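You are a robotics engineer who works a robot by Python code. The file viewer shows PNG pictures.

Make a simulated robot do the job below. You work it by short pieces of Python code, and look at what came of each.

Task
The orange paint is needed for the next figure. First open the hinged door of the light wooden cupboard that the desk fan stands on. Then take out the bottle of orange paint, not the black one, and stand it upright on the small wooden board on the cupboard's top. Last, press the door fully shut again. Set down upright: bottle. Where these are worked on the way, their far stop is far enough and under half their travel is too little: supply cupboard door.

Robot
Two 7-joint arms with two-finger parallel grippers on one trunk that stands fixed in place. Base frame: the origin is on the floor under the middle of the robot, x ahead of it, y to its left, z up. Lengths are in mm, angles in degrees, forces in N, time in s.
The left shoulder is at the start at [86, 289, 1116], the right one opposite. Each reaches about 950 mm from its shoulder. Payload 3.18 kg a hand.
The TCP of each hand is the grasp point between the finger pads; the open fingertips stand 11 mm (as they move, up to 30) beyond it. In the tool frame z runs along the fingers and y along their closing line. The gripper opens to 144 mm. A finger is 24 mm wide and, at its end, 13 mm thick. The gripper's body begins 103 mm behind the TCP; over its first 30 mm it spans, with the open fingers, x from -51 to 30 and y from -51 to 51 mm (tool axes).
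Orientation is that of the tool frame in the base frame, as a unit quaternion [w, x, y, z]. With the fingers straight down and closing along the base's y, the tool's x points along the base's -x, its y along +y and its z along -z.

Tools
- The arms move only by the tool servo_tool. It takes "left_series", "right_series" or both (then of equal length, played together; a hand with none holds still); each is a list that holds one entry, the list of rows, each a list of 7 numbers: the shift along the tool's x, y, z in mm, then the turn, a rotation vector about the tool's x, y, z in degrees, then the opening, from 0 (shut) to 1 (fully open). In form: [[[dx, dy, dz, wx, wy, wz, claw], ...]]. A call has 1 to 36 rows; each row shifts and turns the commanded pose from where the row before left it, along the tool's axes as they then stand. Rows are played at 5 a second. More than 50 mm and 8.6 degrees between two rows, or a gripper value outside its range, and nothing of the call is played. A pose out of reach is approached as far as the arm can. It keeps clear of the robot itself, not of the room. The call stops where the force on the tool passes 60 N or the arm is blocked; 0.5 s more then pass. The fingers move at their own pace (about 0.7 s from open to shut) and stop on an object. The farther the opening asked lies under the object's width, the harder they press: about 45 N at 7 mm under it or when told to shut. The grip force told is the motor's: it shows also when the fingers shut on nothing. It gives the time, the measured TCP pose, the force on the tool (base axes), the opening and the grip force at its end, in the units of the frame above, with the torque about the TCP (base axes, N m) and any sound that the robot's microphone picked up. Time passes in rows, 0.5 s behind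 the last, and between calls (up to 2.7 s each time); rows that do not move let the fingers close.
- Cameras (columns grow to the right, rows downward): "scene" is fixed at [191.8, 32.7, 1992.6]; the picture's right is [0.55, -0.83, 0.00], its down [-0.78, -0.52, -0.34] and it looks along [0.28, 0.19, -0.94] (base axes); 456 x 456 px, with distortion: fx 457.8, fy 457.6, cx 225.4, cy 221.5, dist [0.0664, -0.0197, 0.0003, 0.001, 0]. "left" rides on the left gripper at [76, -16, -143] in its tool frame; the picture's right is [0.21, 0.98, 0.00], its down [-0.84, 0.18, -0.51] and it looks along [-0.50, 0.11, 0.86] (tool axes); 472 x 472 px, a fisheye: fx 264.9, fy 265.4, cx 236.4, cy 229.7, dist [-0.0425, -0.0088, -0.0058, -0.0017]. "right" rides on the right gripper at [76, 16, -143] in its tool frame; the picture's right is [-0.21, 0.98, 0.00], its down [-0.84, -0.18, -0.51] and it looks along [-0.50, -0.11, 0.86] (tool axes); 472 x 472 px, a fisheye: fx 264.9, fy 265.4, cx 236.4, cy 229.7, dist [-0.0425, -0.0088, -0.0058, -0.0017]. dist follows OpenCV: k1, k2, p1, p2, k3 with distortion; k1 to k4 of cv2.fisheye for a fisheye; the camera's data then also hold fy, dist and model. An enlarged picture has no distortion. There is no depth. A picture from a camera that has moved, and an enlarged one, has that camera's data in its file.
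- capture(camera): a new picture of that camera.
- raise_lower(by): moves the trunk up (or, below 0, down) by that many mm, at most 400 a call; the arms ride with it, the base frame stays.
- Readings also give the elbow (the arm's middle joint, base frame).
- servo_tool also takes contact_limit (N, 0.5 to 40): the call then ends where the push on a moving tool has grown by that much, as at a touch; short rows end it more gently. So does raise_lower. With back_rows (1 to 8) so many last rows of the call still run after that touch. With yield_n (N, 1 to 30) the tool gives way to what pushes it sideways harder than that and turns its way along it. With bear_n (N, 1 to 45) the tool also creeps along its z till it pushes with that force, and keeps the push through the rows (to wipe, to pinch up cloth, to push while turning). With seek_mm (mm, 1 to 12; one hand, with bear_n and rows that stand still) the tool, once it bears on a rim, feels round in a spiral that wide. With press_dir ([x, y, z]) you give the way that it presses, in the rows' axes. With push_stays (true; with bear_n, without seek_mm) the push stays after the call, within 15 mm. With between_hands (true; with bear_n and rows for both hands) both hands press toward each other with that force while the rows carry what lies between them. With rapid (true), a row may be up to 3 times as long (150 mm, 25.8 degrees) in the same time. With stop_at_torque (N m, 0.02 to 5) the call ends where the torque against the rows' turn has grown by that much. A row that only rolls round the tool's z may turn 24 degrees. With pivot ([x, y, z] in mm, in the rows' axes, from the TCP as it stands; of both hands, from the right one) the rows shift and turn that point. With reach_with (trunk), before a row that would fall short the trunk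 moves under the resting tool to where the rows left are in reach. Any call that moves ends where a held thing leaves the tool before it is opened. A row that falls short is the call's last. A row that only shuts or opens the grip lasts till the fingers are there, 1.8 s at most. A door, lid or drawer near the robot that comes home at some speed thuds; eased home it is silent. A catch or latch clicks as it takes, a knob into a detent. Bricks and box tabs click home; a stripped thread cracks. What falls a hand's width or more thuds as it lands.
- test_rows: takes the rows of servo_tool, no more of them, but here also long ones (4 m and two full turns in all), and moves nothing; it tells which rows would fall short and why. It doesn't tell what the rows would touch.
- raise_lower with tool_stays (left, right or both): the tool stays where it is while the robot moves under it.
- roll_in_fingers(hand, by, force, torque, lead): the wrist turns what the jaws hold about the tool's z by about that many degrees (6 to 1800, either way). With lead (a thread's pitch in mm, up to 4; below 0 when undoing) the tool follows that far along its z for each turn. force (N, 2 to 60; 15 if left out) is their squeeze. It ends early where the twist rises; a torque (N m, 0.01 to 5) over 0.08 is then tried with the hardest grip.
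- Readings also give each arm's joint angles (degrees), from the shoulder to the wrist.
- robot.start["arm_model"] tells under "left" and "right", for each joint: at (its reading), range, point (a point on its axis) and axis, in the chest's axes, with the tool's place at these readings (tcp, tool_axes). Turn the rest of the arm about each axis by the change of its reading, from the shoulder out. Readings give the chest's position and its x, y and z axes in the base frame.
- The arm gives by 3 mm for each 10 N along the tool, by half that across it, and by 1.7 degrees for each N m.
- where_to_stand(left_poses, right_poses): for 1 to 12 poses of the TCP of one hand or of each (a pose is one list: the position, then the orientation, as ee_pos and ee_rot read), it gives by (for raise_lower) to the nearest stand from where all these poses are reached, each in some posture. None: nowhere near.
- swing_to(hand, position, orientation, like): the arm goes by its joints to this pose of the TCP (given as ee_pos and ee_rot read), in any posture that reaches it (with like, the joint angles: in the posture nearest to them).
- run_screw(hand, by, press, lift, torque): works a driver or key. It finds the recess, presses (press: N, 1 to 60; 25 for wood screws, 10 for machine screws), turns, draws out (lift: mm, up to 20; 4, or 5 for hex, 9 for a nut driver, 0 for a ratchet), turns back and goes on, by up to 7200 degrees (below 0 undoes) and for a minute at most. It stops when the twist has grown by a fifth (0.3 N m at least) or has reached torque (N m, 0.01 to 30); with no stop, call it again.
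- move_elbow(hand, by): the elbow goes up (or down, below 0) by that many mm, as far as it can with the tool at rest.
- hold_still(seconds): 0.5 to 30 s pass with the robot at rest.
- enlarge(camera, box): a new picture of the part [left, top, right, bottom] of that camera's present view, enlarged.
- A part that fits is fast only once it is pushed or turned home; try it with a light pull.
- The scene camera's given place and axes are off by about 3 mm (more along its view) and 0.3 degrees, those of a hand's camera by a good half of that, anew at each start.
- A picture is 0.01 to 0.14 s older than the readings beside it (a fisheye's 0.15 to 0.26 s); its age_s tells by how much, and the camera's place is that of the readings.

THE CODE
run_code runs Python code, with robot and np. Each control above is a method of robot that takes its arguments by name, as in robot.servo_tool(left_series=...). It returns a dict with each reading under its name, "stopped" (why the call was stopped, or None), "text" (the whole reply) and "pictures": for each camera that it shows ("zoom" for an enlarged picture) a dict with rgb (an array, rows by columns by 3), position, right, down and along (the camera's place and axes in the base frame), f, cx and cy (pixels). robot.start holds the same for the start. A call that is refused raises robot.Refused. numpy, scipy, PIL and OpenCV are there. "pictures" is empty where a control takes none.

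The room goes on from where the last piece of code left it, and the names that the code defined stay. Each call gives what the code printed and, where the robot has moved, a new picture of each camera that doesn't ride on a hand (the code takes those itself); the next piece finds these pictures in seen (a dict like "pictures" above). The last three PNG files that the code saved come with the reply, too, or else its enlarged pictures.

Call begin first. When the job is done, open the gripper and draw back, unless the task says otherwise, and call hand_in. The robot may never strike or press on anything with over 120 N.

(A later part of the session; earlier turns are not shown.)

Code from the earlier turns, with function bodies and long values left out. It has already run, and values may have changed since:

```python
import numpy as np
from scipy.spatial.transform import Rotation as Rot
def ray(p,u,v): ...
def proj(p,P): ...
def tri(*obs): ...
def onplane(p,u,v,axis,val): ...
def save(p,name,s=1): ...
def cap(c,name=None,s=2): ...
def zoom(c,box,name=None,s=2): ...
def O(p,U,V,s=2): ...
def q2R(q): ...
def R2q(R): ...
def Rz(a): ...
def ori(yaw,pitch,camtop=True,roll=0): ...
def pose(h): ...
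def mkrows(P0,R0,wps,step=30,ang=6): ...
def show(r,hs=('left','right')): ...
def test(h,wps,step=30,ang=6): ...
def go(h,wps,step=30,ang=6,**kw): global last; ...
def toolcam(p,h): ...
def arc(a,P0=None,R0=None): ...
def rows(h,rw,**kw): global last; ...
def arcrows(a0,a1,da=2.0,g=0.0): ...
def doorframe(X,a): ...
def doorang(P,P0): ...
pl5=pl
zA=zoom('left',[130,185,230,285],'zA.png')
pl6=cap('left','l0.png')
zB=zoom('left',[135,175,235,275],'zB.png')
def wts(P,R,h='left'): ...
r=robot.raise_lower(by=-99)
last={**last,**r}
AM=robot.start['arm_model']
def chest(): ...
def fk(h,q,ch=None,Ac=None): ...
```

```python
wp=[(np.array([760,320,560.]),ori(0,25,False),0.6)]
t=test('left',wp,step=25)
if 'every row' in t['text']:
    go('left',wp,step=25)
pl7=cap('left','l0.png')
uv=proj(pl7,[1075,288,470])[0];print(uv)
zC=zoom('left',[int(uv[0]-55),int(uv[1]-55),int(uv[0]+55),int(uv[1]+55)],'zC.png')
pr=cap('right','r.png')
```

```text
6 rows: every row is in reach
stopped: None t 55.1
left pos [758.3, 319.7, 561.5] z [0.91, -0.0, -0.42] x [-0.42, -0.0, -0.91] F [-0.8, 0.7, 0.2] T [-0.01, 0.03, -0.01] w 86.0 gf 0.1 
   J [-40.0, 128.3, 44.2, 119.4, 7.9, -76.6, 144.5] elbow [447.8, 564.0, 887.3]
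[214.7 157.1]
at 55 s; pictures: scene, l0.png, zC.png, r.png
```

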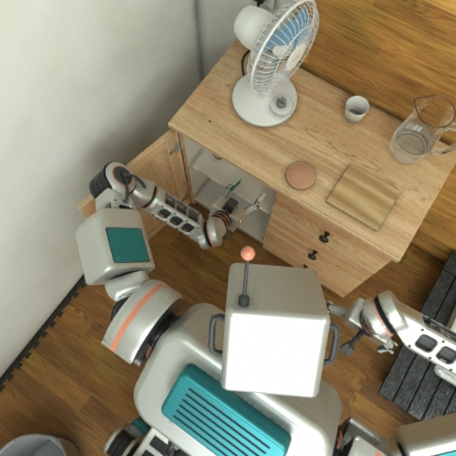

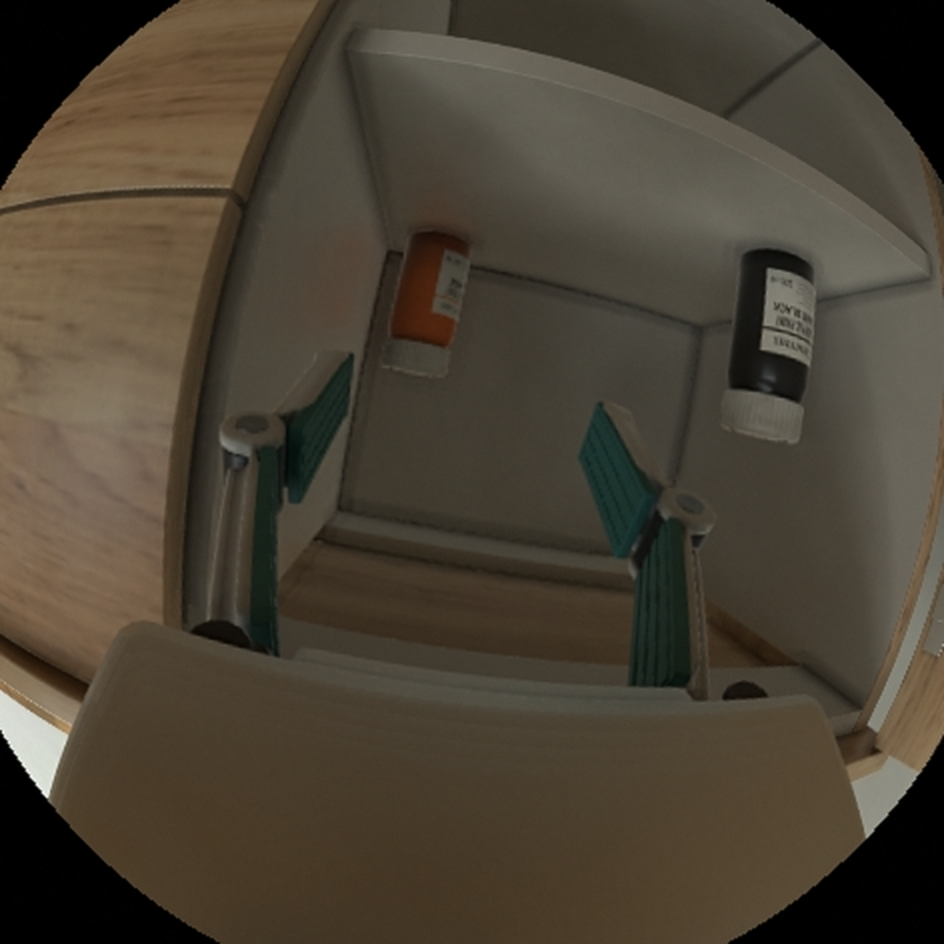

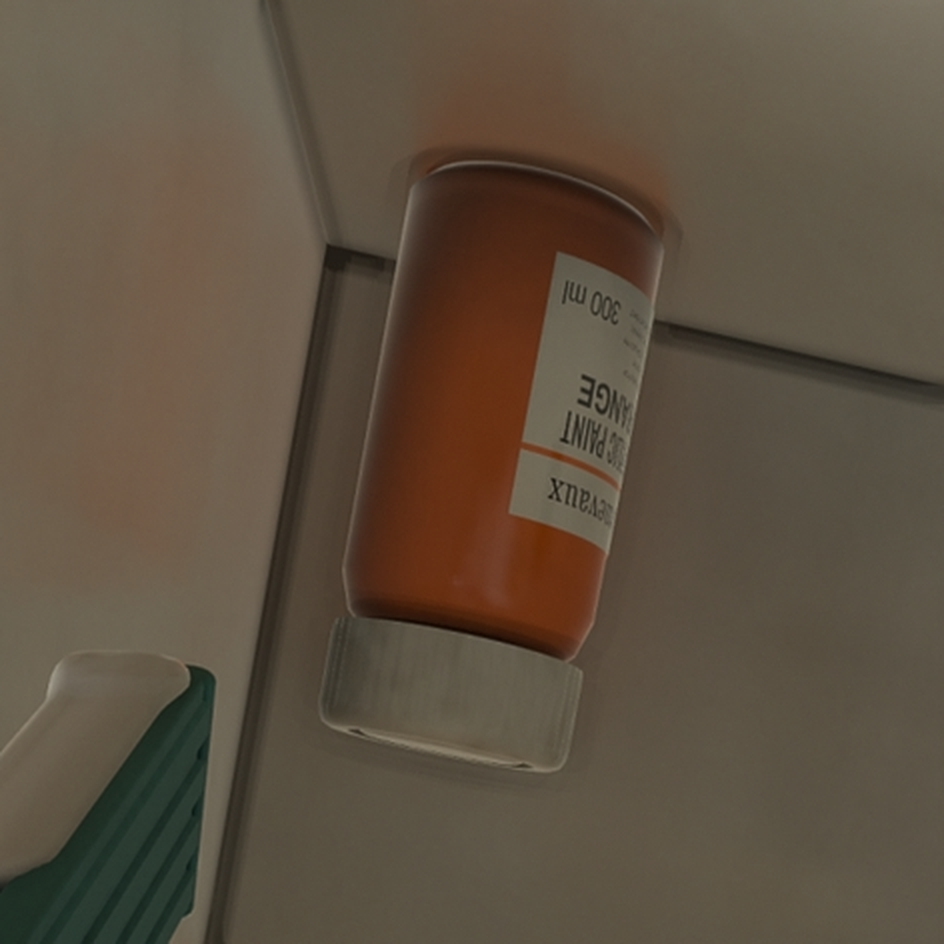

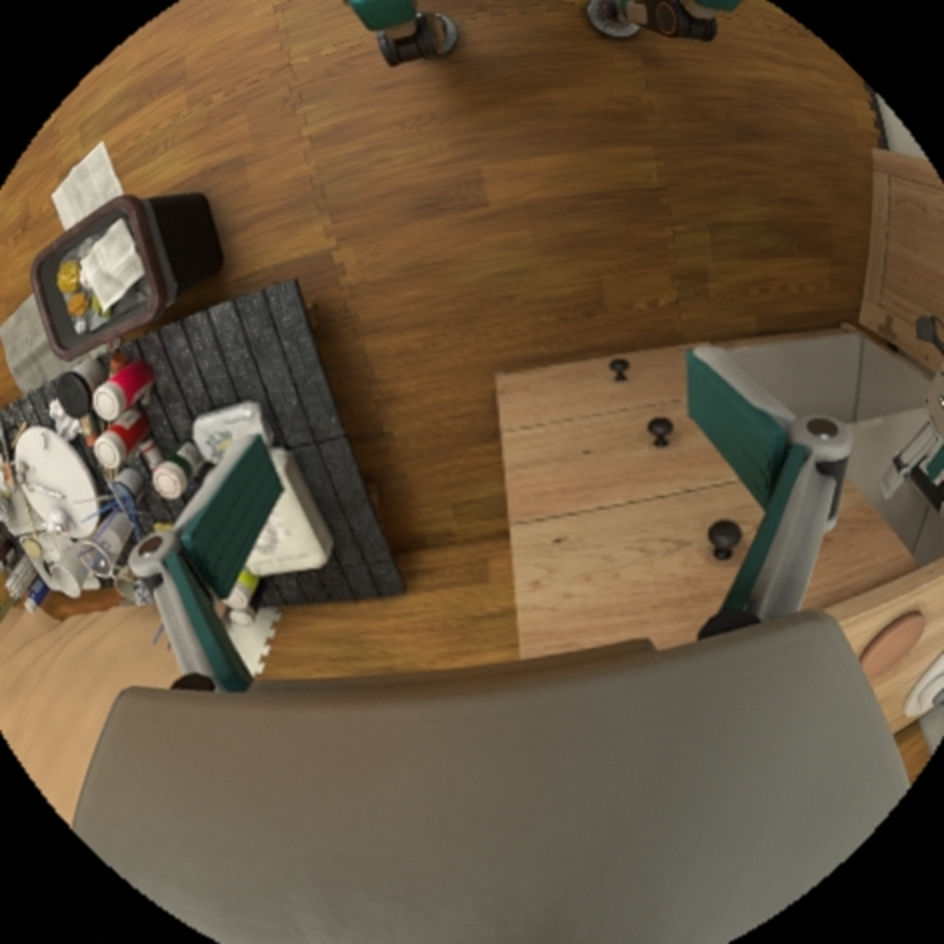

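```python
wp=[(np.array([790,450,560.]),ori(-22,25,False),0.6)]
t=test('left',wp,step=25)
if 'every row' in t['text']:
    go('left',wp,step=25)
pl8=cap('left','l0.png')
uv=proj(pl8,[1075,288,470])[0];print(uv)
zD=zoom('left',[int(uv[0]-55),int(uv[1]-55),int(uv[0]+55),int(uv[1]+55)],'zD.png')
```

```text
6 rows: every row is in reach
stopped: None t 56.9
left pos [789.4, 450.0, 559.9] z [0.84, -0.35, -0.42] x [-0.39, 0.15, -0.91] F [0.5, 0.3, -0.4] T [0.0, 0.03, -0.01] w 86.0 gf 0.0 
   J [-37.6, 108.6, 46.9, 97.4, -73.5, -19.4, 171.0] elbow [344.1, 627.2, 889.3]
[208.5 156.7]
at 57 s; pictures: scene, l0.png, zD.png
```

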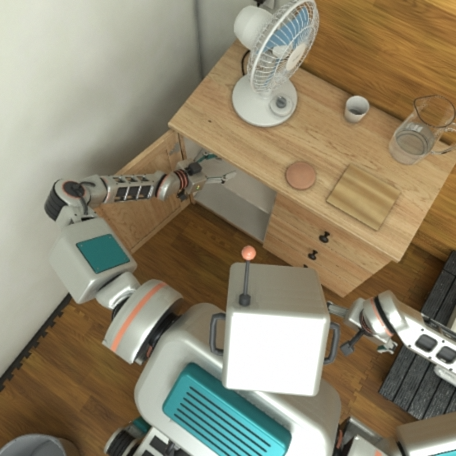

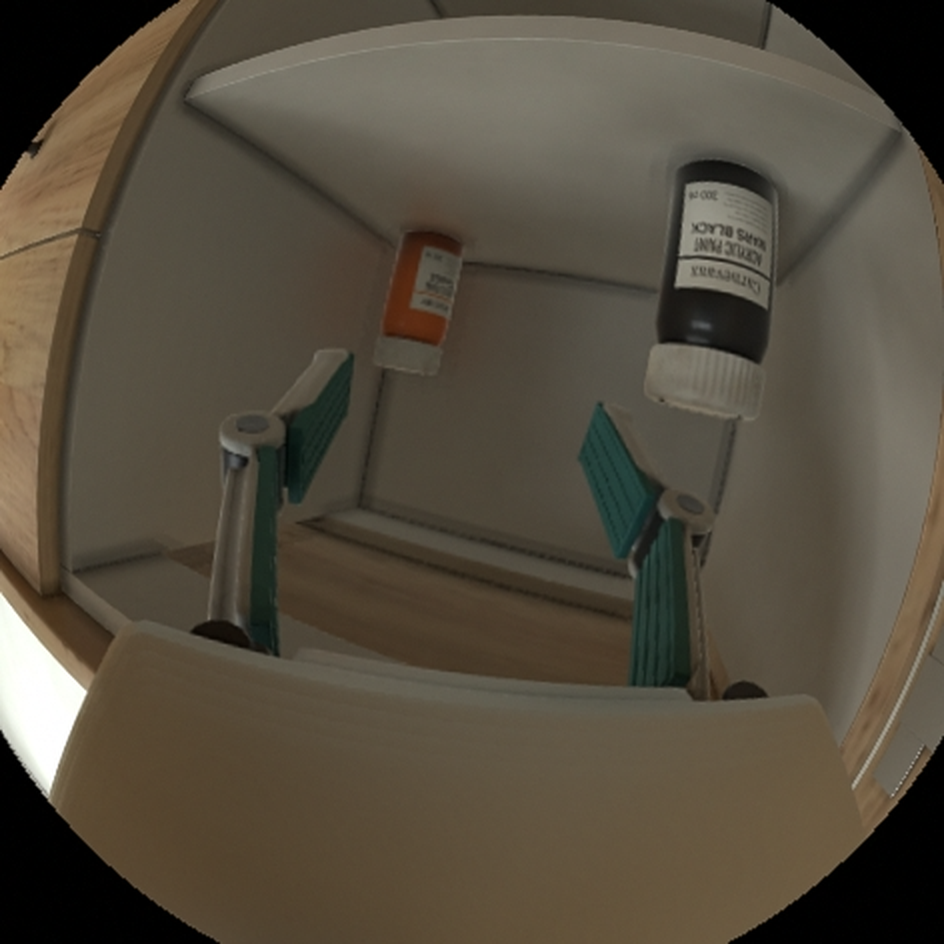

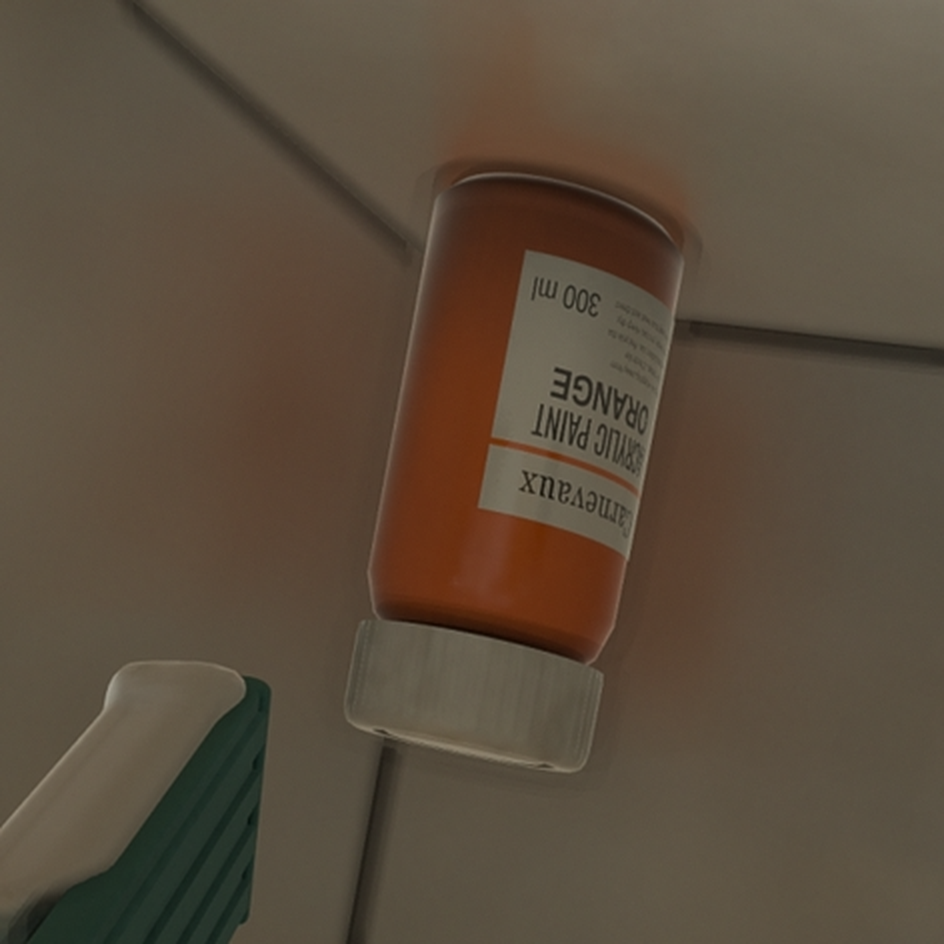

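```python
print('cap',tri(O(zC,440,749),O(zD,463,749)),tri(O(zA,389,669),O(zB,425,677),O(zC,440,749),O(zD,463,749)))
print('lab1',tri(O(zC,556,252),O(zD,526,250)),tri(O(zA,491,279),O(zB,500,261),O(zC,556,252),O(zD,526,250)))
print('lab2',tri(O(zC,509,515),O(zD,478,507)),tri(O(zA,448,463),O(zB,454,458),O(zC,509,515),O(zD,478,507)))
Bc=tri(O(zC,440,749),O(zD,463,749))[0]
for z_,(a,b),dz in((zC,((343,570),(598,615)),45),(zC,((325,670),(578,715)),12),(zD,((368,570),(620,605)),45),(zD,((350,665),(597,715)),12)):
    d=np.arccos(ray(*O(z_,*a))[1]@ray(*O(z_,*b))[1]);print('dia',d*np.linalg.norm(Bc-[0,0,dz]-z_['position']))
print('shelf fr',tri(O(pl7,347,52),O(pl8,186,100)),tri(O(pl7,347,52),O(pl8,186,100),O(pl6,243,254)))
print('back top right',tri(O(pl7,339,510),O(pl8,359,508)))
print('rail front right',tri(O(pl8,66,572),O(pl6,114,568),O(pl5,173,579)))
print('rail on wall', onplane(*O(pl8,66,572),1,228),onplane(*O(pl8,165,551),1,228))
print('rail left',onplane(*O(pl7,864,712),1,598),onplane(*O(pl7,798,664),1,598))
print('drawer gap corner',tri(O(pl7,232,191),O(pl8,82,230),O(pl6,171,323),O(pl5,238,328)))
print('cap lower edge',onplane(*O(zD,480,632),0,Bc[0]-26),'base',onplane(*O(zD,550,176),0,Bc[0]-25))
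print('wall',[onplane(*O(pl8,U,V),2,390) for U,V in[(186,102),(300,178),(385,240)]],onplane(*O(zC,328,247),2,390))
```

```text
cap (array([1084.1,  283.3,  524. ]), array([0.6, 0.6])) (array([1085.5,  283.7,  524.4]), array([3.6, 2.5, 0.4, 1.4]))
lab1 (array([1054.7,  289.9,  411.1]), array([1., 1.])) (array([1055.6,  290.2,  411.5]), array([3.9, 2.4, 0.5, 1.7]))
lab2 (array([1053.5,  290.3,  470.5]), array([0.9, 0.9])) (array([1055. ,  290.4,  471. ]), array([4. , 2.4, 0.3, 1.8]))
dia 62.477552441292325
dia 62.11570377226679
dia 62.93328242168342
dia 62.37299274249767
shelf fr (array([795.8, 229.5, 393.6]), array([1., 1.])) (array([795.1, 230.2, 392.8]), array([2.2, 0.3, 2.5]))
back top right (array([1145.6,  229.3,  677.1]), array([0.5, 0.5]))
rail front right (array([783.1, 219.3, 682.6]), array([0.4, 1.8, 2.1]))
rail on wall [778.7 228.  678.1] [865.3 228.  677.7]
rail left [781.  598.  679.2] [866.2 598.  679.2]
drawer gap corner (array([765.2, 215.1, 487.9]), array([1.4, 0.5, 2.2, 2.8]))
cap lower edge [1058.1  294.4  497.3] base [1059.1  290.3  391.3]
wall [array([800.2, 222.8, 390. ]), array([940.4, 221. , 390. ]), array([1098.7,  221.4,  390. ])] [1169.4  224.5  390. ]
at 57 s; pictures: none, as the robot has not moved
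```

```python
from scipy.optimize import least_squares
LIM=np.array(AM['left']['range'])
def swivel(pts):
    S_,E_,W_=pts[1],pts[3],pts[5];n=(W_-S_)/np.linalg.norm(W_-S_)
    d=np.array([0,0,-1.]);d-=n*(d@n);d/=np.linalg.norm(d);o=np.cross(n,d)
    e=E_-S_;return np.degrees(np.arctan2(e@o,e@d))
def ik(P,R,phi,q0,h='left',ch=None,w=1.0):
    def f(q):
        p,r,pts=fk(h,q,ch)
        return np.r_[p-P,np.degrees(Rot.from_matrix(r.T@R).as_rotvec())*3,w*((swivel(pts)-phi+180)%360-180)]
    s=least_squares(f,np.clip(q0,LIM[:,0]+.1,LIM[:,1]-.1),bounds=(LIM[:,0],LIM[:,1]),max_nfev=100)
    return s.x,np.linalg.norm(s.fun)
print('now swivel',swivel(fk('left',last['left_joint angles'])[2]))
Bc=np.array([1084.5,283.5,510.])
Rb=ori(-4,19,False);Pb=Bc-21*Rb[:,2]
rng=np.random.default_rng(0)
for phi in (20,50,80):
    sols=[]
    Ps=np.array([760,310,540.])
    for k in range(14):
        q,e=ik(Ps,Rb,phi,np.r_[80,30,rng.uniform(-120,120),100,rng.uniform(-150,150,3)])
        if e<0.1 and not any(np.abs(q-s).max()<2 for s in sols): sols.append(q)
    for q in sols:
        print('phi',phi)
        for s in np.linspace(0,1,5):
            q,e=ik(Ps+(Pb-Ps)*s,Rb,phi,q);print('   ',q,round(e,1),fk('left',q)[2][3])
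```

```text
now swivel 121.66263191849029
phi 20
    [ 44.5  15.6  -5.  115.4  14.8 -42.8  23.1] 0.0 [198.2 384.2 551.8]
    [ 56.6  15.3  -8.9 101.9  13.9 -40.6  24.1] 0.0 [272.6 380.7 557.5]
    [ 68.8  13.9 -12.4  85.7  12.9 -35.5  23. ] 0.0 [344.4 370.  577. ]
    [ 82.   11.2 -15.6  64.8  12.  -26.6  19.7] 0.0 [417.3 351.4 614.4]
    [101.9   5.3 -18.7  27.5  21.8  -7.4   0.1] 0.0 [506.6 313.1 701. ]
phi 50
    [  51.7   39.   -26.1  115.3  152.5   46.1 -137.5] 0.0 [238.5 507.7 613.7]
    [  65.5   36.2  -33.   101.8  156.4   43.  -136.3] 0.0 [307.9 490.4 617.8]
    [  77.9   31.5  -38.9   85.6  160.2   36.9 -134.4] 0.0 [373.2 462.5 631. ]
    [  90.    24.5  -43.9   64.8  163.8   27.2 -131.2] 0.0 [437.8 420.3 656.2]
    [ 105.7   11.   -48.5   27.4  157.7    7.4 -113.7] 0.0 [513.  335.4 715. ]
phi 50
    [ 51.8  39.  -26.1 115.4  -3.4 -46.2  66.6] 0.0 [238.6 507.7 613.8]
    [ 65.5  36.2 -33.  101.9  -1.3 -43.   66. ] 0.0 [308.  490.4 617.8]
    [ 77.9  31.5 -38.9  85.7  -0.8 -36.9  64.6] 0.0 [373.3 462.5 631. ]
    [ 90.   24.5 -43.9  64.8  -2.3 -27.3  62.6] 0.0 [437.9 420.3 656.2]
    [105.7  11.  -48.5  27.5 -18.5  -7.4  69.9] 0.0 [513.  335.5 715. ]
phi 80
    [ 77.2  56.7 -63.1 115.3 -10.7 -57.6 105.1] 0.0 [317.1 578.1 711.7]
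    [ 89.5  50.4 -69.9 101.9  -8.  -51.7 104. ] 0.0 [372.8 550.7 713.2]
    [ 98.3  42.4 -74.2  85.7  -7.6 -43.4 102.5] 0.0 [423.9 512.2 716.4]
    [105.1  32.1 -77.   64.8 -10.2 -32.1 101.6] 0.0 [472.9 456.7 722.4]
    [111.9  14.  -79.1  27.5 -33.5 -11.8 116.7] 0.0 [523.6 347.1 737.1]
phi 80
    [  77.2   56.7  -63.   115.3  138.6   57.6 -105.7] 0.0 [317.  578.2 711.7]
    [  89.5   50.4  -69.9  101.8  144.7   51.7 -103.2] 0.0 [372.7 550.7 713.1]
    [  98.2   42.4  -74.2   85.6  149.8   43.4 -100. ] 0.0 [423.8 512.2 716.3]
    [105.1  32.1 -77.   64.8 153.4  32.1 -94.8] 0.0 [472.8 456.7 722.3]
    [111.9  14.  -79.1  27.4 140.4  11.8 -69.1] 0.0 [523.6 347.1 737.1]
at 57 s; pictures: none, as the robot has not moved
```

```python
Pw=np.array([650,400,600.]);Rw=ori(-8,35,False)
wp=[(Pw,Rw,0.56)]
t=test('left',wp,step=25)
if 'every row' in t['text']:
    go('left',wp,step=25)
q0=np.array(last['left_joint angles'])
for phi in (70,85,100):
    q1,e=ik(Pw,Rw,phi,np.array([77.2,56.7,-63.1,115.3,-10.7,-57.6,105.1]));print(phi,q1,e)
    for s in np.linspace(0,1,7):
        P,R,pts=fk('left',q0+(q1-q0)*s);print('   ',P,'wrist',pts[5],'elbow',pts[3])
```

```text
7 rows: every row is in reach
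stopped: None t 59.1
left pos [649.6, 396.2, 598.2] z [0.81, -0.11, -0.57] x [-0.57, 0.08, -0.82] F [-0.5, 0.1, -0.4] T [-0.02, 0.05, 0.02] w 80.2 gf 0.0 
   J [0.1, 99.3, 10.9, 135.5, 6.1, -48.7, 111.7] elbow [273.3, 646.1, 928.1]
70 [ 26.7  57.6   5.7 135.3  41.2 -57.4  51.2] 1.835057900303154e-13
    [648.9 397.3 597.1] wrist [445.3 424.5 741.2] elbow [272.  647.1 926.5]
    [649.2 420.8 602.3] wrist [443.  433.2 744.9] elbow [239.  652.3 900.6]
    [647.4 435.7 603.7] wrist [441.  438.8 746.6] elbow [210.3 652.1 869.8]
    [645.3 441.2 602.4] wrist [439.9 441.1 746.8] elbow [187.  646.4 834.9]
    [644.4 436.9 600. ] wrist [440.3 440.1 746. ] elbow [169.8 635.4 797.3]
    [645.9 423.  598.5] wrist [442.4 436.  744.9] elbow [159.3 619.2 758.3]
    [650. 400. 600.] wrist [446.4 428.6 744. ] elbow [155.6 598.  719.3]
85 [ 25.1  71.    0.3 135.3  31.3 -51.   67.6] 2.9166460464396303e-13
    [648.9 397.3 597.1] wrist [445.3 424.5 741.2] elbow [272.  647.1 926.5]
    [648.3 413.1 600. ] wrist [443.5 431.3 744. ] elbow [248.7 651.3 909.9]
    [647.1 422.9 601.1] wrist [442.1 435.6 745.4] elbow [228.1 652.9 890. ]
    [646.1 426.5 600.8] wrist [441.5 437.6 745.8] elbow [210.7 651.8 867.3]
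    [645.9 423.9 599.9] wrist [441.8 437.  745.5] elbow [196.9 648.1 842.2]
    [647.2 414.9 599.3] wrist [443.4 434.  744.7] elbow [187.1 641.9 815.4]
    [650. 400. 600.] wrist [446.4 428.6 744. ] elbow [181.5 633.1 787.6]
100 [ 32.5  84.3 -13.8 135.3  19.3 -47.3  87.4] 4.686057419337345e-12
    [648.9 397.3 597.1] wrist [445.3 424.5 741.2] elbow [272.  647.1 926.5]
    [648.  408.5 599.3] wrist [443.8 430.3 743.6] elbow [257.7 649.9 919.9]
    [647.1 415.5 600.4] wrist [442.7 434.1 745. ] elbow [245.1 651.7 910.9]
    [646.6 418.1 600.7] wrist [442.3 435.9 745.5] elbow [234.7 652.7 899.7]
    [646.7 416.4 600.5] wrist [442.6 435.5 745.3] elbow [226.6 652.8 886.9]
    [647.9 410.3 600.1] wrist [444.  433.1 744.7] elbow [221.2 652.  872.6]
    [650. 400. 600.] wrist [446.4 428.6 744. ] elbow [218.7 650.3 857.5]
at 59 s; pictures: scene
```

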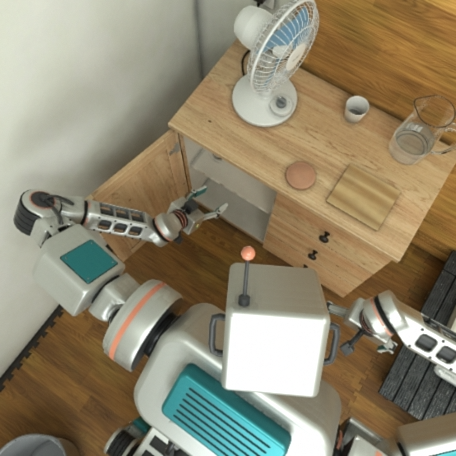

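```python
def swing(h,P,R,like=None):
    global last
    kw={} if like is None else dict(like=[float(x) for x in like])
    r=robot.swing_to(hand=h,position=[float(x) for x in P],orientation=R2q(R),**kw);last={**last,**r};show(r,(h,));print('chest',r.get('chest position'));return r
q1,e=ik(Pw,Rw,75,np.array([26.7,57.6,5.7,135.3,41.2,-57.4,51.2]));print(q1)
r=swing('left',Pw,Rw,q1)
q0=np.array(last['left_joint angles'])
Ps=np.array([760,325,540.])
q2,e=ik(Ps,Rb,50,np.array([51.8,39,-26.1,115.4,-3.4,-46.2,66.6]));print(q2)
for s in np.linspace(0,1,7):
    P,R,pts=fk('left',q0+(q2-q0)*s);print('   ',P,'wrist',pts[5],'elbow',pts[3])
```

```text
[ 26.   62.1   4.  135.3  38.2 -55.   56.3]
stopped: None t 61.4
left pos [649.5, 398.9, 599.6] z [0.81, -0.11, -0.57] x [-0.57, 0.08, -0.82] F [-1.2, -0.6, 0.5] T [-0.01, -0.01, 0.0] w 80.2 gf 0.1 
   J [25.8, 62.3, 4.5, 135.7, 38.0, -55.2, 56.7] elbow [163.4, 612.5, 740.5]
chest [191.5, -0.3, 921.0]
[ 49.6  39.  -22.7 114.9  -1.6 -43.4  63. ]
    [650.3 399.3 599.6] wrist [446.4 427.6 743.3] elbow [163.6 611.7 740.7]
    [668.7 405.3 587.8] wrist [456.8 425.7 720.8] elbow [166.9 598.4 716.1]
    [686.6 404.3 575.4] wrist [468.2 418.9 698.3] elbow [173.5 583.3 692.4]
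    [704.6 395.9 563.4] wrist [480.7 407.  676.4] elbow [183.4 566.6 669.9]
    [722.9 379.8 552.9] wrist [494.2 390.  655.9] elbow [196.2 548.4 649.2]
    [741.5 356.1 544.8] wrist [508.5 368.1 637.5] elbow [211.8 528.8 630.7]
    [760. 325. 540.] wrist [523.2 341.5 621.8] elbow [229.7 507.9 614.8]
at 61 s; pictures: scene
```

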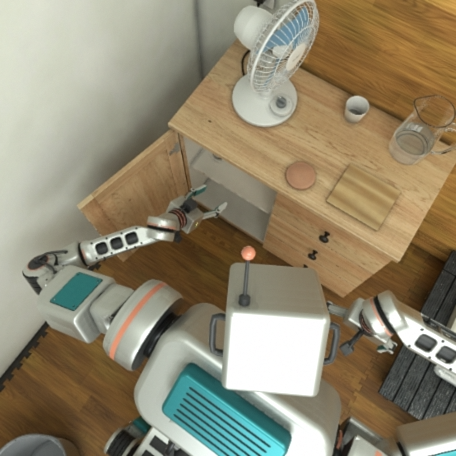

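```python
r=swing('left',Ps,Rb,q2)
wp=[(np.array([600,40,620.]),ori(60,45,False),1.0)]
t=test('right',wp,step=25)
if 'every row' in t['text']:
    go('right',wp,step=25)
pr=cap('right','r.png')
pl=cap('left','l0.png')
test('left',[(Pb,Rb,0.56)],step=15)
```

```text
stopped: None t 63.2
left pos [760.3, 325.1, 540.5] z [0.94, -0.06, -0.33] x [-0.33, 0.02, -0.94] F [0.3, -0.1, -0.1] T [0.0, -0.03, 0.0] w 80.5 gf 0.3 
   J [49.7, 39.0, -23.0, 114.7, -1.5, -43.8, 63.4] elbow [230.9, 508.6, 616.5]
chest [191.0, 0.0, 922.4]
13 rows: every row is in reach
stopped: None t 66.4
right pos [600.0, 39.6, 624.5] z [0.35, 0.61, -0.71] x [-0.36, -0.61, -0.71] F [0.1, 1.0, 0.0] T [0.01, 0.0, 0.02] w 143.6 gf 0.1 
   J [129.0, 31.0, -97.5, 127.2, -155.4, 61.0, -145.8] elbow [524.1, -447.8, 834.8]
21 rows: every row is in reach
at 66 s; pictures: scene, r.png, l0.png
```

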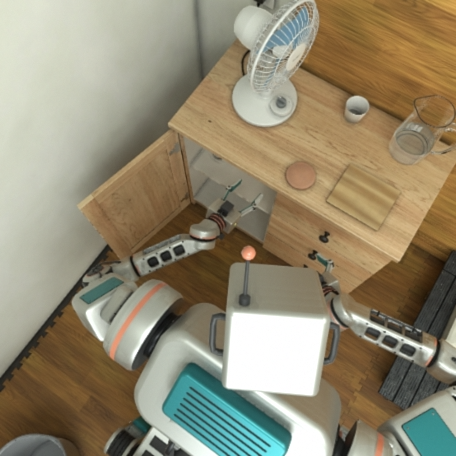

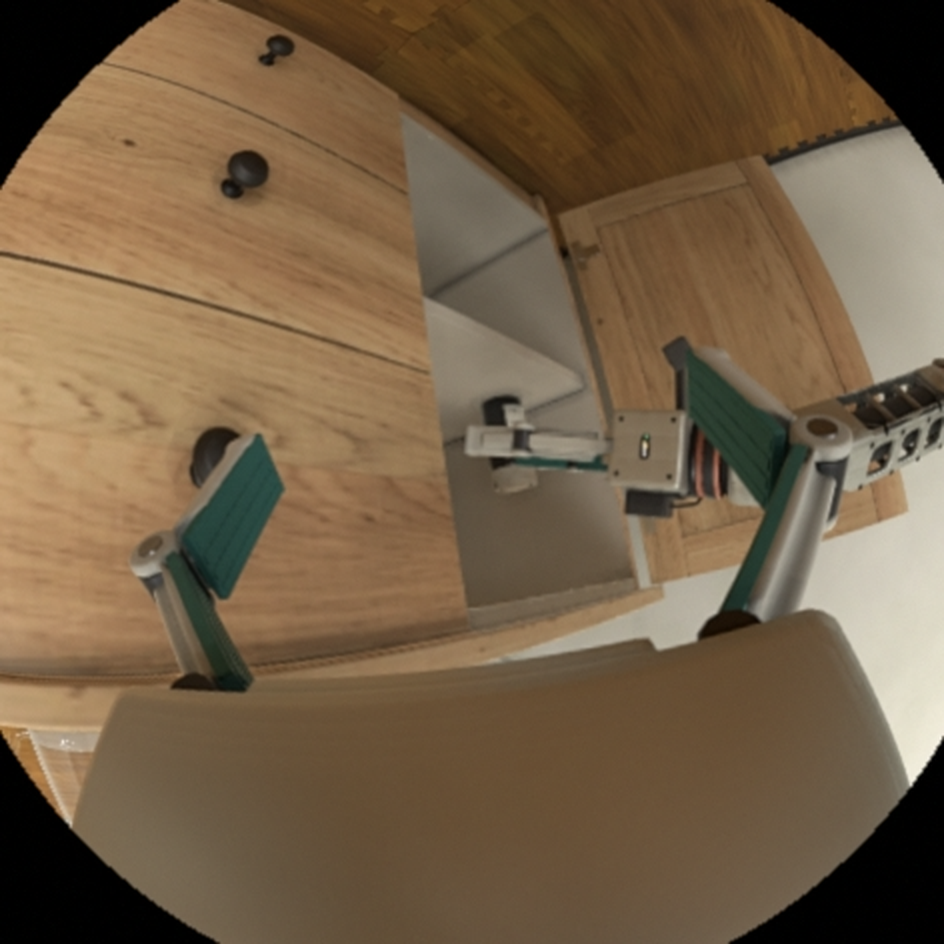

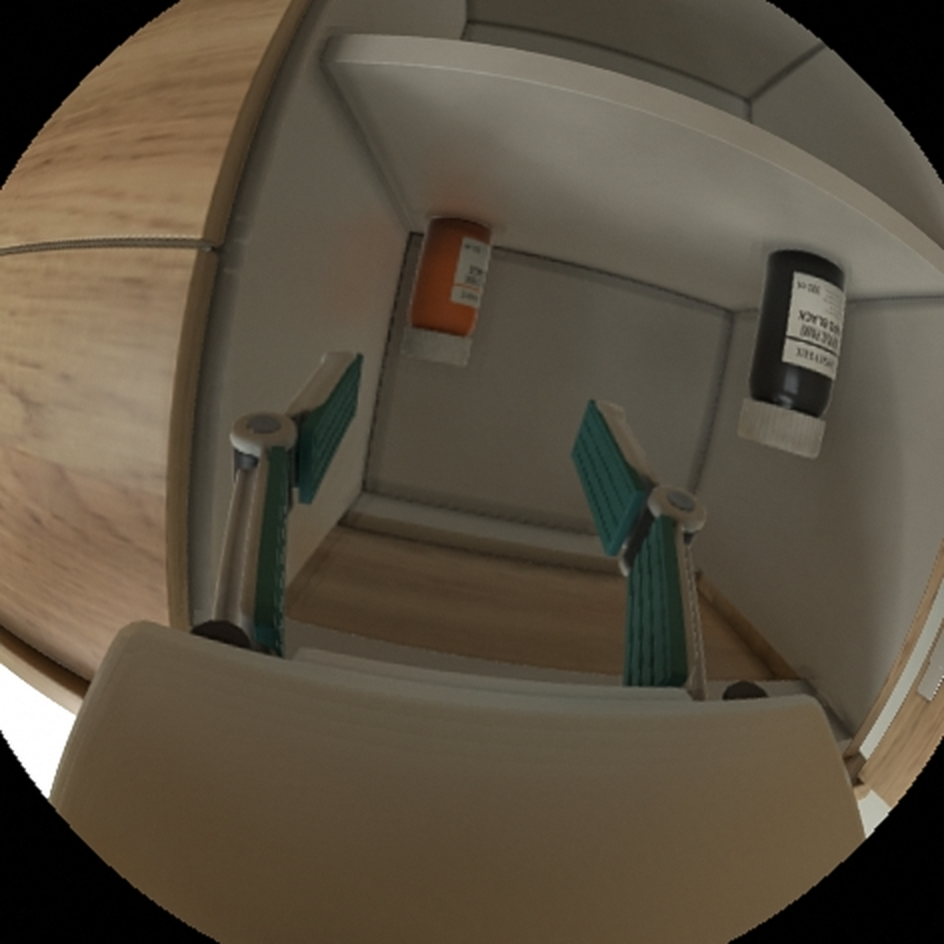

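```python
tc=toolcam(pl,'left')
for n,(U,V) in dict(knR=(231,432),knL=(705,513),tipRo=(325,353),tipRi=(362,355),tipLi=(590,401),tipLo=(623,408)).items():
    print(n,onplane(*O(tc,U,V),0,12),onplane(*O(tc,U,V),0,15))
r=go('left',[(np.array([930,305,525.]),Rb,0.56)],step=15,contact_limit=8)
print(r['chest position'],swivel(fk('left',last['left_joint angles'])[2]),fk('left',last['left_joint angles'])[2][5])
pr=cap('right','r.png')
pl9=cap('left','l0.png')
```

```text
knR [ 12.  -62.9 -36.3] [ 15.  -60.8 -41.1]
knL [ 12.   61.4 -33.5] [ 15.   57.8 -38.4]
tipRo [ 12.  -54.4  24.5] [ 15.  -52.7  16.9]
tipRi [ 12.  -42.1  28.5] [ 15.  -41.   20.7]
tipLi [12.  39.1 28.1] [15.  36.5 20.3]
tipLo [12.  52.3 28.7] [15.  49.1 20.8]
stopped: None t 73.7
left pos [929.8, 306.1, 524.7] z [0.94, -0.06, -0.33] x [-0.33, 0.02, -0.95] F [-0.2, -0.2, -0.5] T [-0.01, -0.01, -0.05] w 79.8 gf 0.0 
   J [77.6, 27.8, -34.1, 80.4, 1.1, -32.7, 55.7] elbow [381.5, 443.5, 625.5]
[191.5, 0.7, 922.0] 44.848591262507405 [693.7 322.4 605.8]
at 74 s; pictures: scene, r.png, l0.png
```

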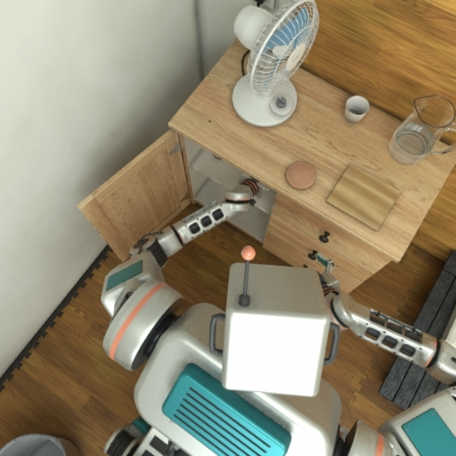

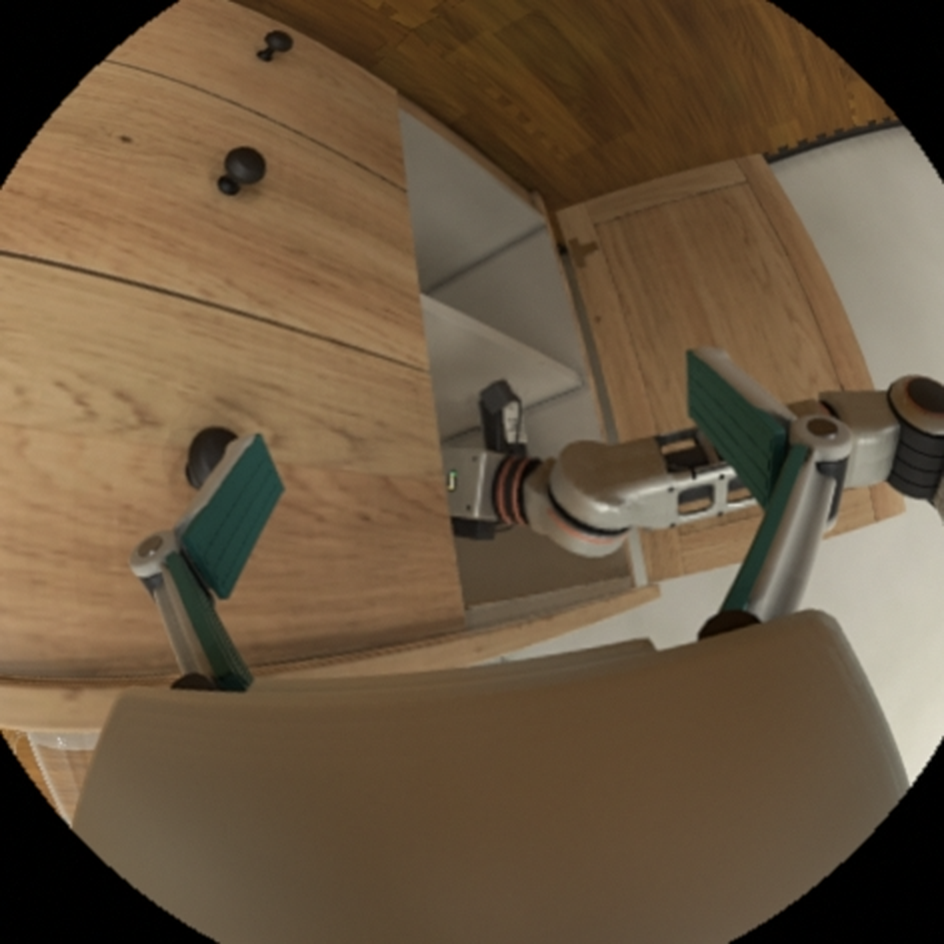

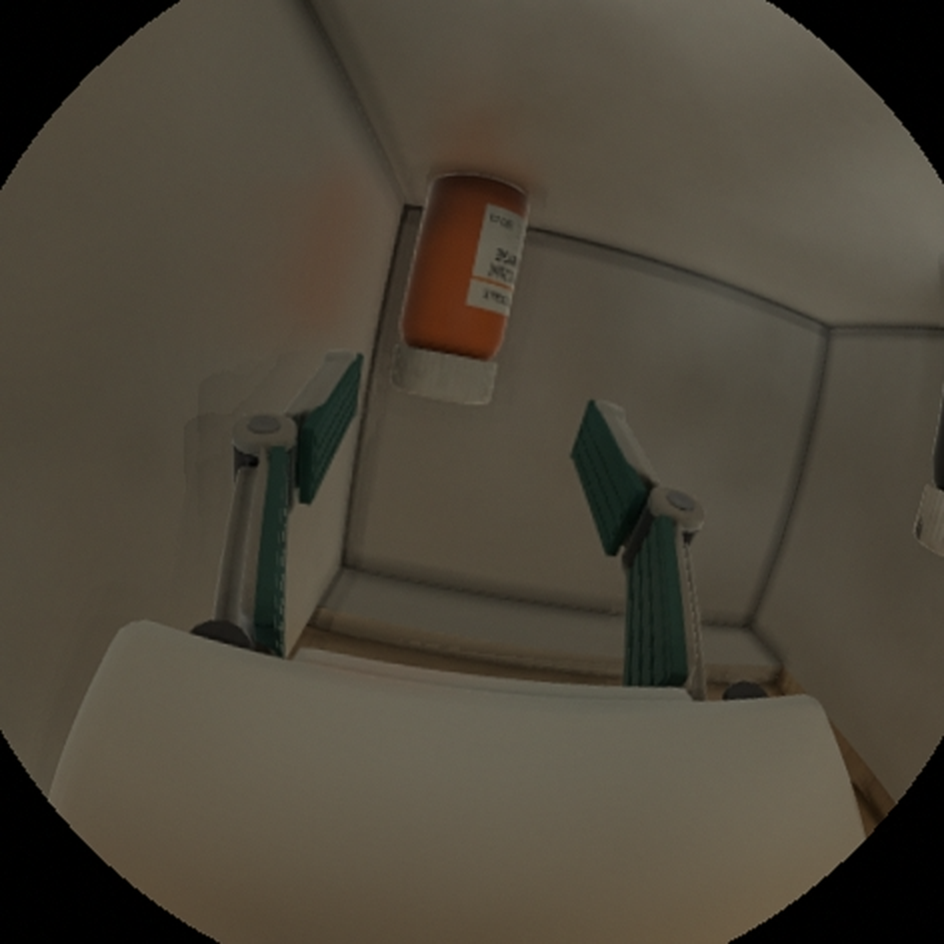

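```python
print('bulge top',onplane(*O(pr,600,556),1,322),onplane(*O(pr,600,556),1,300),'forearm top',onplane(*O(pr,670,528),1,335))
print('rail',onplane(*O(pr,467,607),0,780),onplane(*O(pr,550,593),0,780),onplane(*O(pr,632,577),0,780))
print('corner',tri(O(pl9,405,205),O(zC,328,247),O(zA,320,338)), tri(O(pl9,343,566),O(pl7,339,510),O(pl8,359,508)))
uv=proj(pl9,[1084,284,460])[0];print(uv)
zE=zoom('left',[int(uv[0]-75),int(uv[1]-75),int(uv[0]+75),int(uv[1]+75)],'zE.png')
zF=zoom('right',[220,190,350,320],'zF.png')
```

```text
bulge top [696.6 322.  651.7] [686.5 300.  652.7] forearm top [634.8 335.  641.7]
rail [780.  240.2 675. ] [780.  370.6 675.7] [780.  594.8 677.8]
corner (array([1191.6,  221.5,  383.4]), array([0.4, 0.3, 0.1])) (array([1149.2,  229.1,  676.9]), array([2.4, 1.4, 1.4]))
[229.  144.8]
at 74 s; pictures: zE.png, zF.png
```

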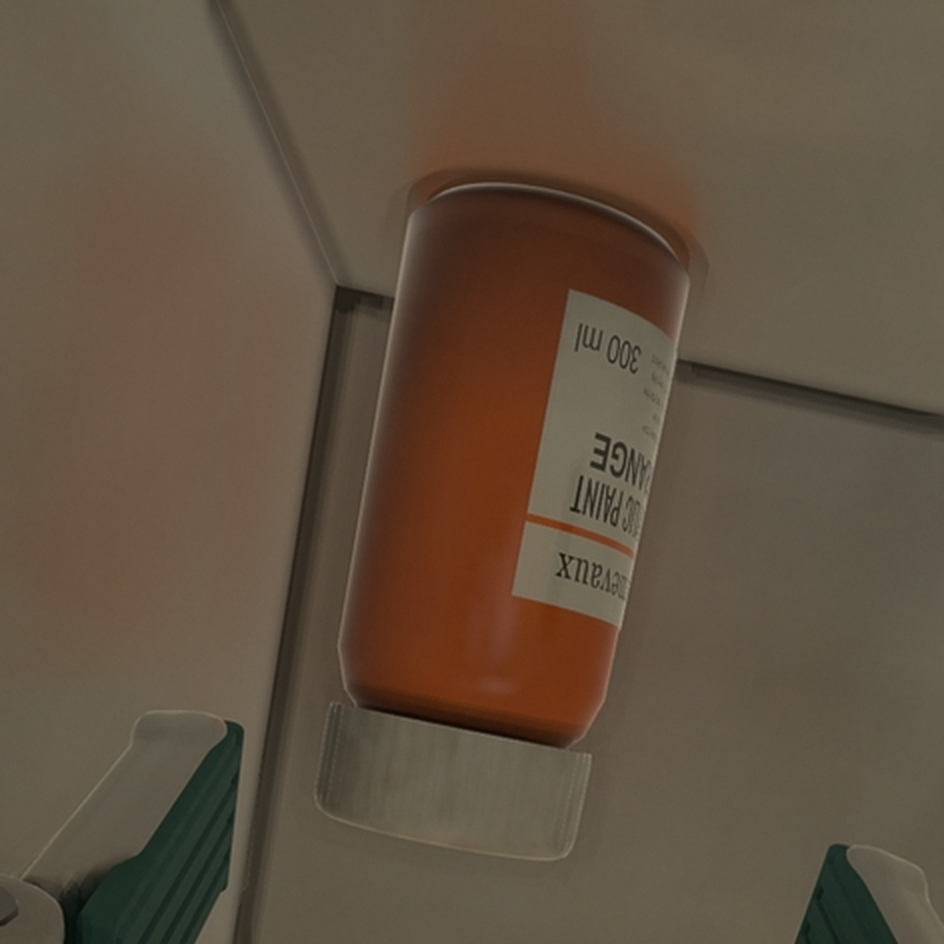

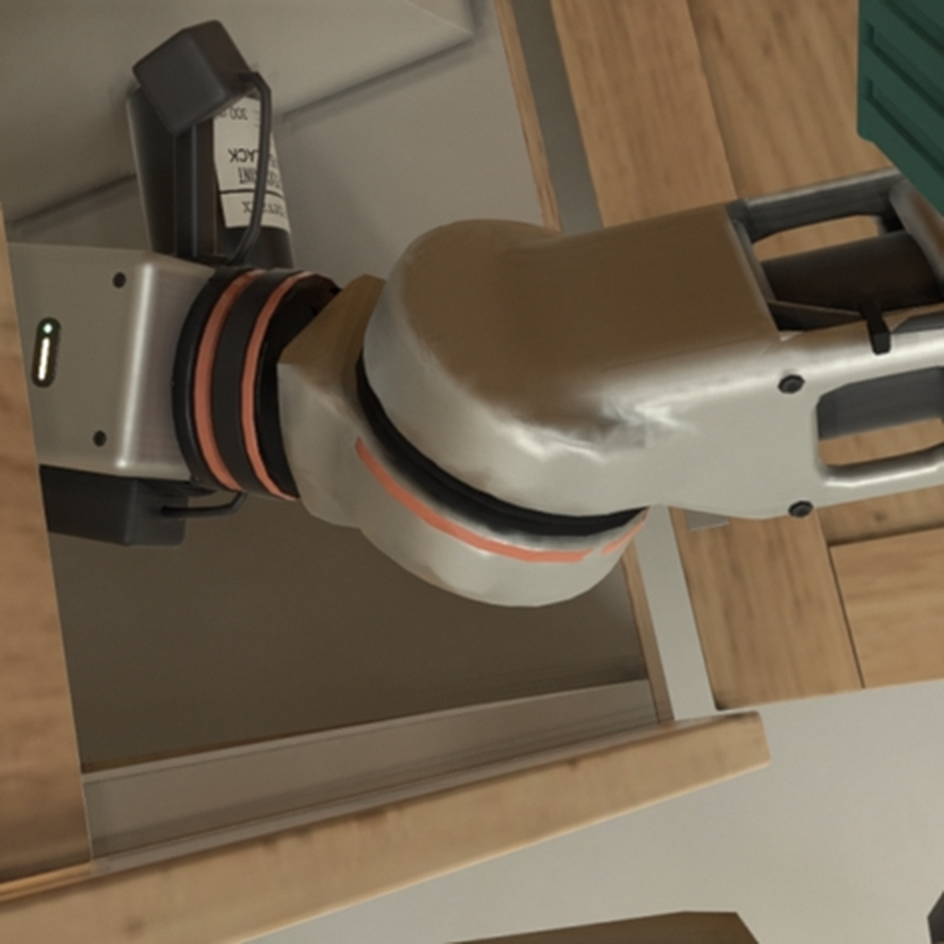

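```python
print('lab1',tri(O(zC,556,252),O(zD,526,250),O(zE,570,290)),'lab2',tri(O(zC,509,515),O(zD,478,507),O(zE,512,595)))
for a,b in(((315,790),(577,833)),((338,652),(610,690)),((403,240),(689,285))):
    o,d1=ray(*O(zE,*a));d2=ray(*O(zE,*b))[1];d=(d1+d2);print(o+d*(1084.5-o[0])/d[0],np.arccos(d1@d2)*np.linalg.norm(d*(1084.5-o[0])/d[0]))
Bc=np.array([1084.5,284,508.])
Rb=ori(-8,19,False);Pb=Bc-20*Rb[:,2]+Rb[:,1]*1
print(Pb,ik(Pb,Rb,45,np.array([105.7,11,-48.5,27.5,-18.5,-7.4,69.9])))
dh=Rz(-8)@[1,0,0]
wp=[(Pb-dh*105+[0,0,3],Rb,0.515),(Pb-dh*50,Rb,0.515)]
test('left',wp+[(Pb,Rb,0.515)],step=10)
r=go('left',wp,step=10,contact_limit=5)
print(r['chest position'],swivel(fk('left',last['left_joint angles'])[2]),fk('left',last['left_joint angles'])[2][5])
pr=cap('right','r.png')
pl10=cap('left','l0.png')
```

```text
lab1 (array([1052.8,  290.9,  411.9]), array([1.2, 1.2, 1. ])) lab2 (array([1052. ,  291. ,  470.9]), array([1.1, 1. , 0.7]))
[1084.5  285.3  518.7] 61.591404454875054
[1084.5  285.7  486.1] 62.501077325706966
[1084.5  284.8  398.5] 62.37508406328988
[1065.9  287.6  514.5] (array([106.6,   9.3, -43. ,  20.6, -58.7,   3.2,  98.1]), np.float64(6.708452999395738e-13))
16 rows: every row is in reach
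stopped: None t 77.8
left pos [1016.3, 292.3, 515.0] z [0.94, -0.13, -0.32] x [-0.32, 0.04, -0.95] F [0.0, -0.2, -0.1] T [0.0, 0.0, 0.01] w 74.1 gf 0.0 
   J [94.1, 21.3, -43.9, 52.2, 5.1, -14.7, 47.3] elbow [459.8, 400.0, 675.3]
[191.5, 0.7, 922.0] 49.50740922540497 [781.2 326.1 595.8]
at 78 s; pictures: scene, r.png, l0.png
```

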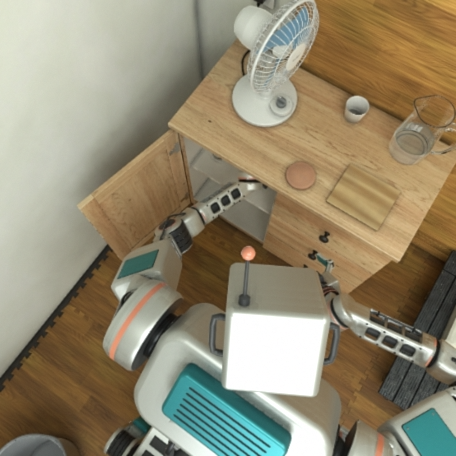

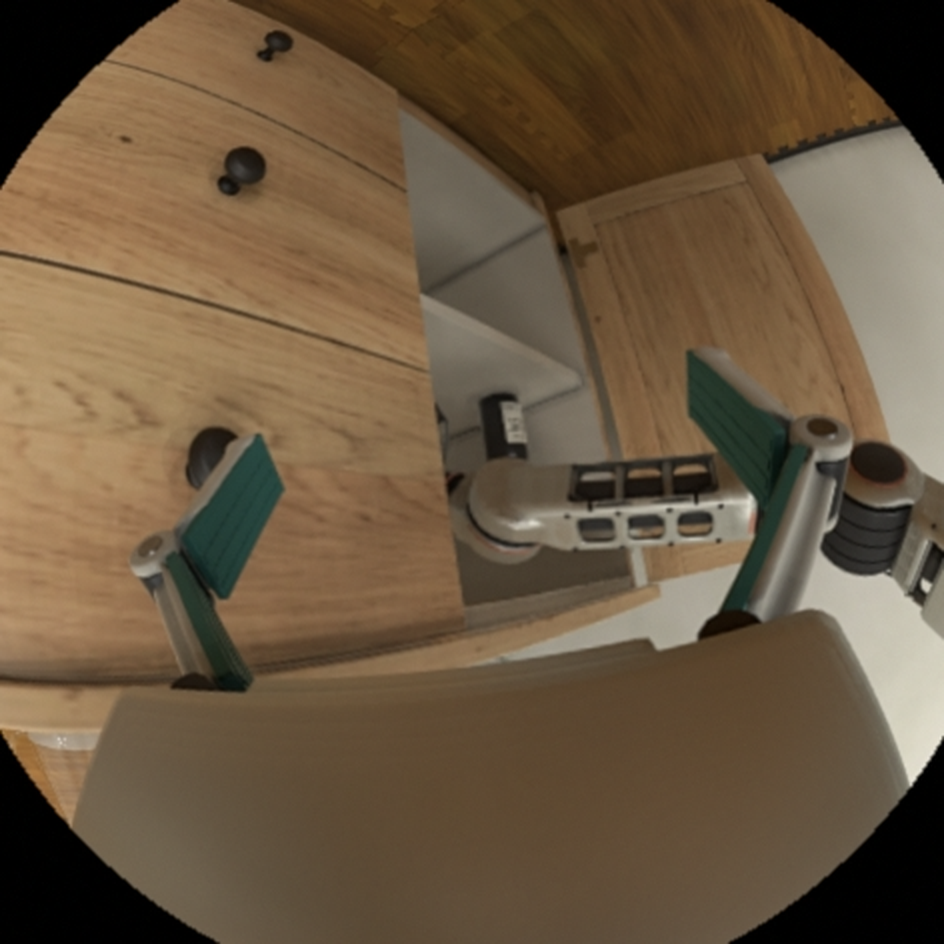

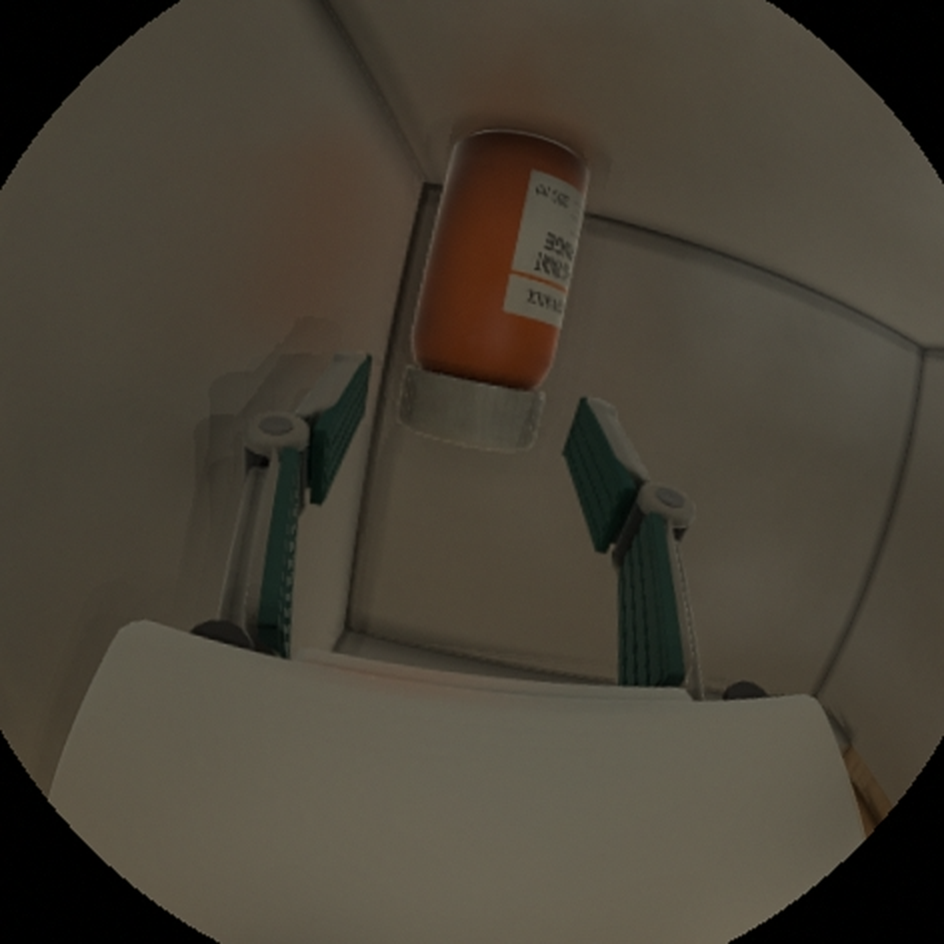

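```python
def cyl(p,a,b,D=62.2):
    o,d1=ray(*O(p,*a));d2=ray(*O(p,*b))[1];d=(d1+d2);d/=np.linalg.norm(d)
    return o+d*(D/2)/np.sin(np.arccos(d1@d2)/2), o+d*(1083-o[0])/d[0]
P,R=pose('left')
for a,b in(((400,400),(541,424)),((414,335),(559,358)),((446,160),(589,190))):
    X,X2=cyl(pl10,a,b);print(X,X2,R.T@(X2-P))
print(tri(O(zC,556,252),O(zD,526,250),O(zE,570,290),O(pl10,532,170)))
```

```text
[1085.1  285.1  513.8] [1083.   285.2  513.6] [-20.    2.2  64. ]
[1081.5  286.3  484.3] [1083.   286.3  484.3] [ 7.8  3.3 73.2]
[1074.8  284.7  406.7] [1083.   284.2  403.6] [84.2  1.4 99.2]
(array([1052.9,  290.9,  412. ]), array([1.2, 1.3, 0.9, 0.4]))
at 78 s; pictures: none, as the robot has not moved
```

```python
Bc=np.array([1083,285.3,508.])
Pb=Bc-19*Rb[:,2]+Rb[:,1]*0.5;print(Pb)
wp=[(Pb-dh*40,Rb,0.515),(Pb,Rb,0.515)]
test('left',wp,step=5)
r=go('left',wp,step=4,contact_limit=4)
print(r['chest position'],swivel(fk('left',last['left_joint angles'])[2]),fk('left',last['left_joint angles'])[2][5])
pr=cap('right','r.png')
pl11=cap('left','l0.png')
```

```text
[1065.3  288.3  514.2]
10 rows: every row is in reach
stopped: None t 81.0
left pos [1064.5, 288.0, 513.2] z [0.93, -0.13, -0.33] x [-0.33, 0.04, -0.94] F [0.4, -0.8, 0.4] T [0.04, 0.03, -0.01] w 74.1 gf 0.1 
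   J [108.3, 11.2, -56.8, 21.2, 9.2, 1.5, 44.5] elbow [524.1, 332.9, 733.0]
[191.5, 0.7, 922.0] 58.881832794849224 [830.6 321.7 596.6]
at 81 s; pictures: scene, r.png, l0.png
```

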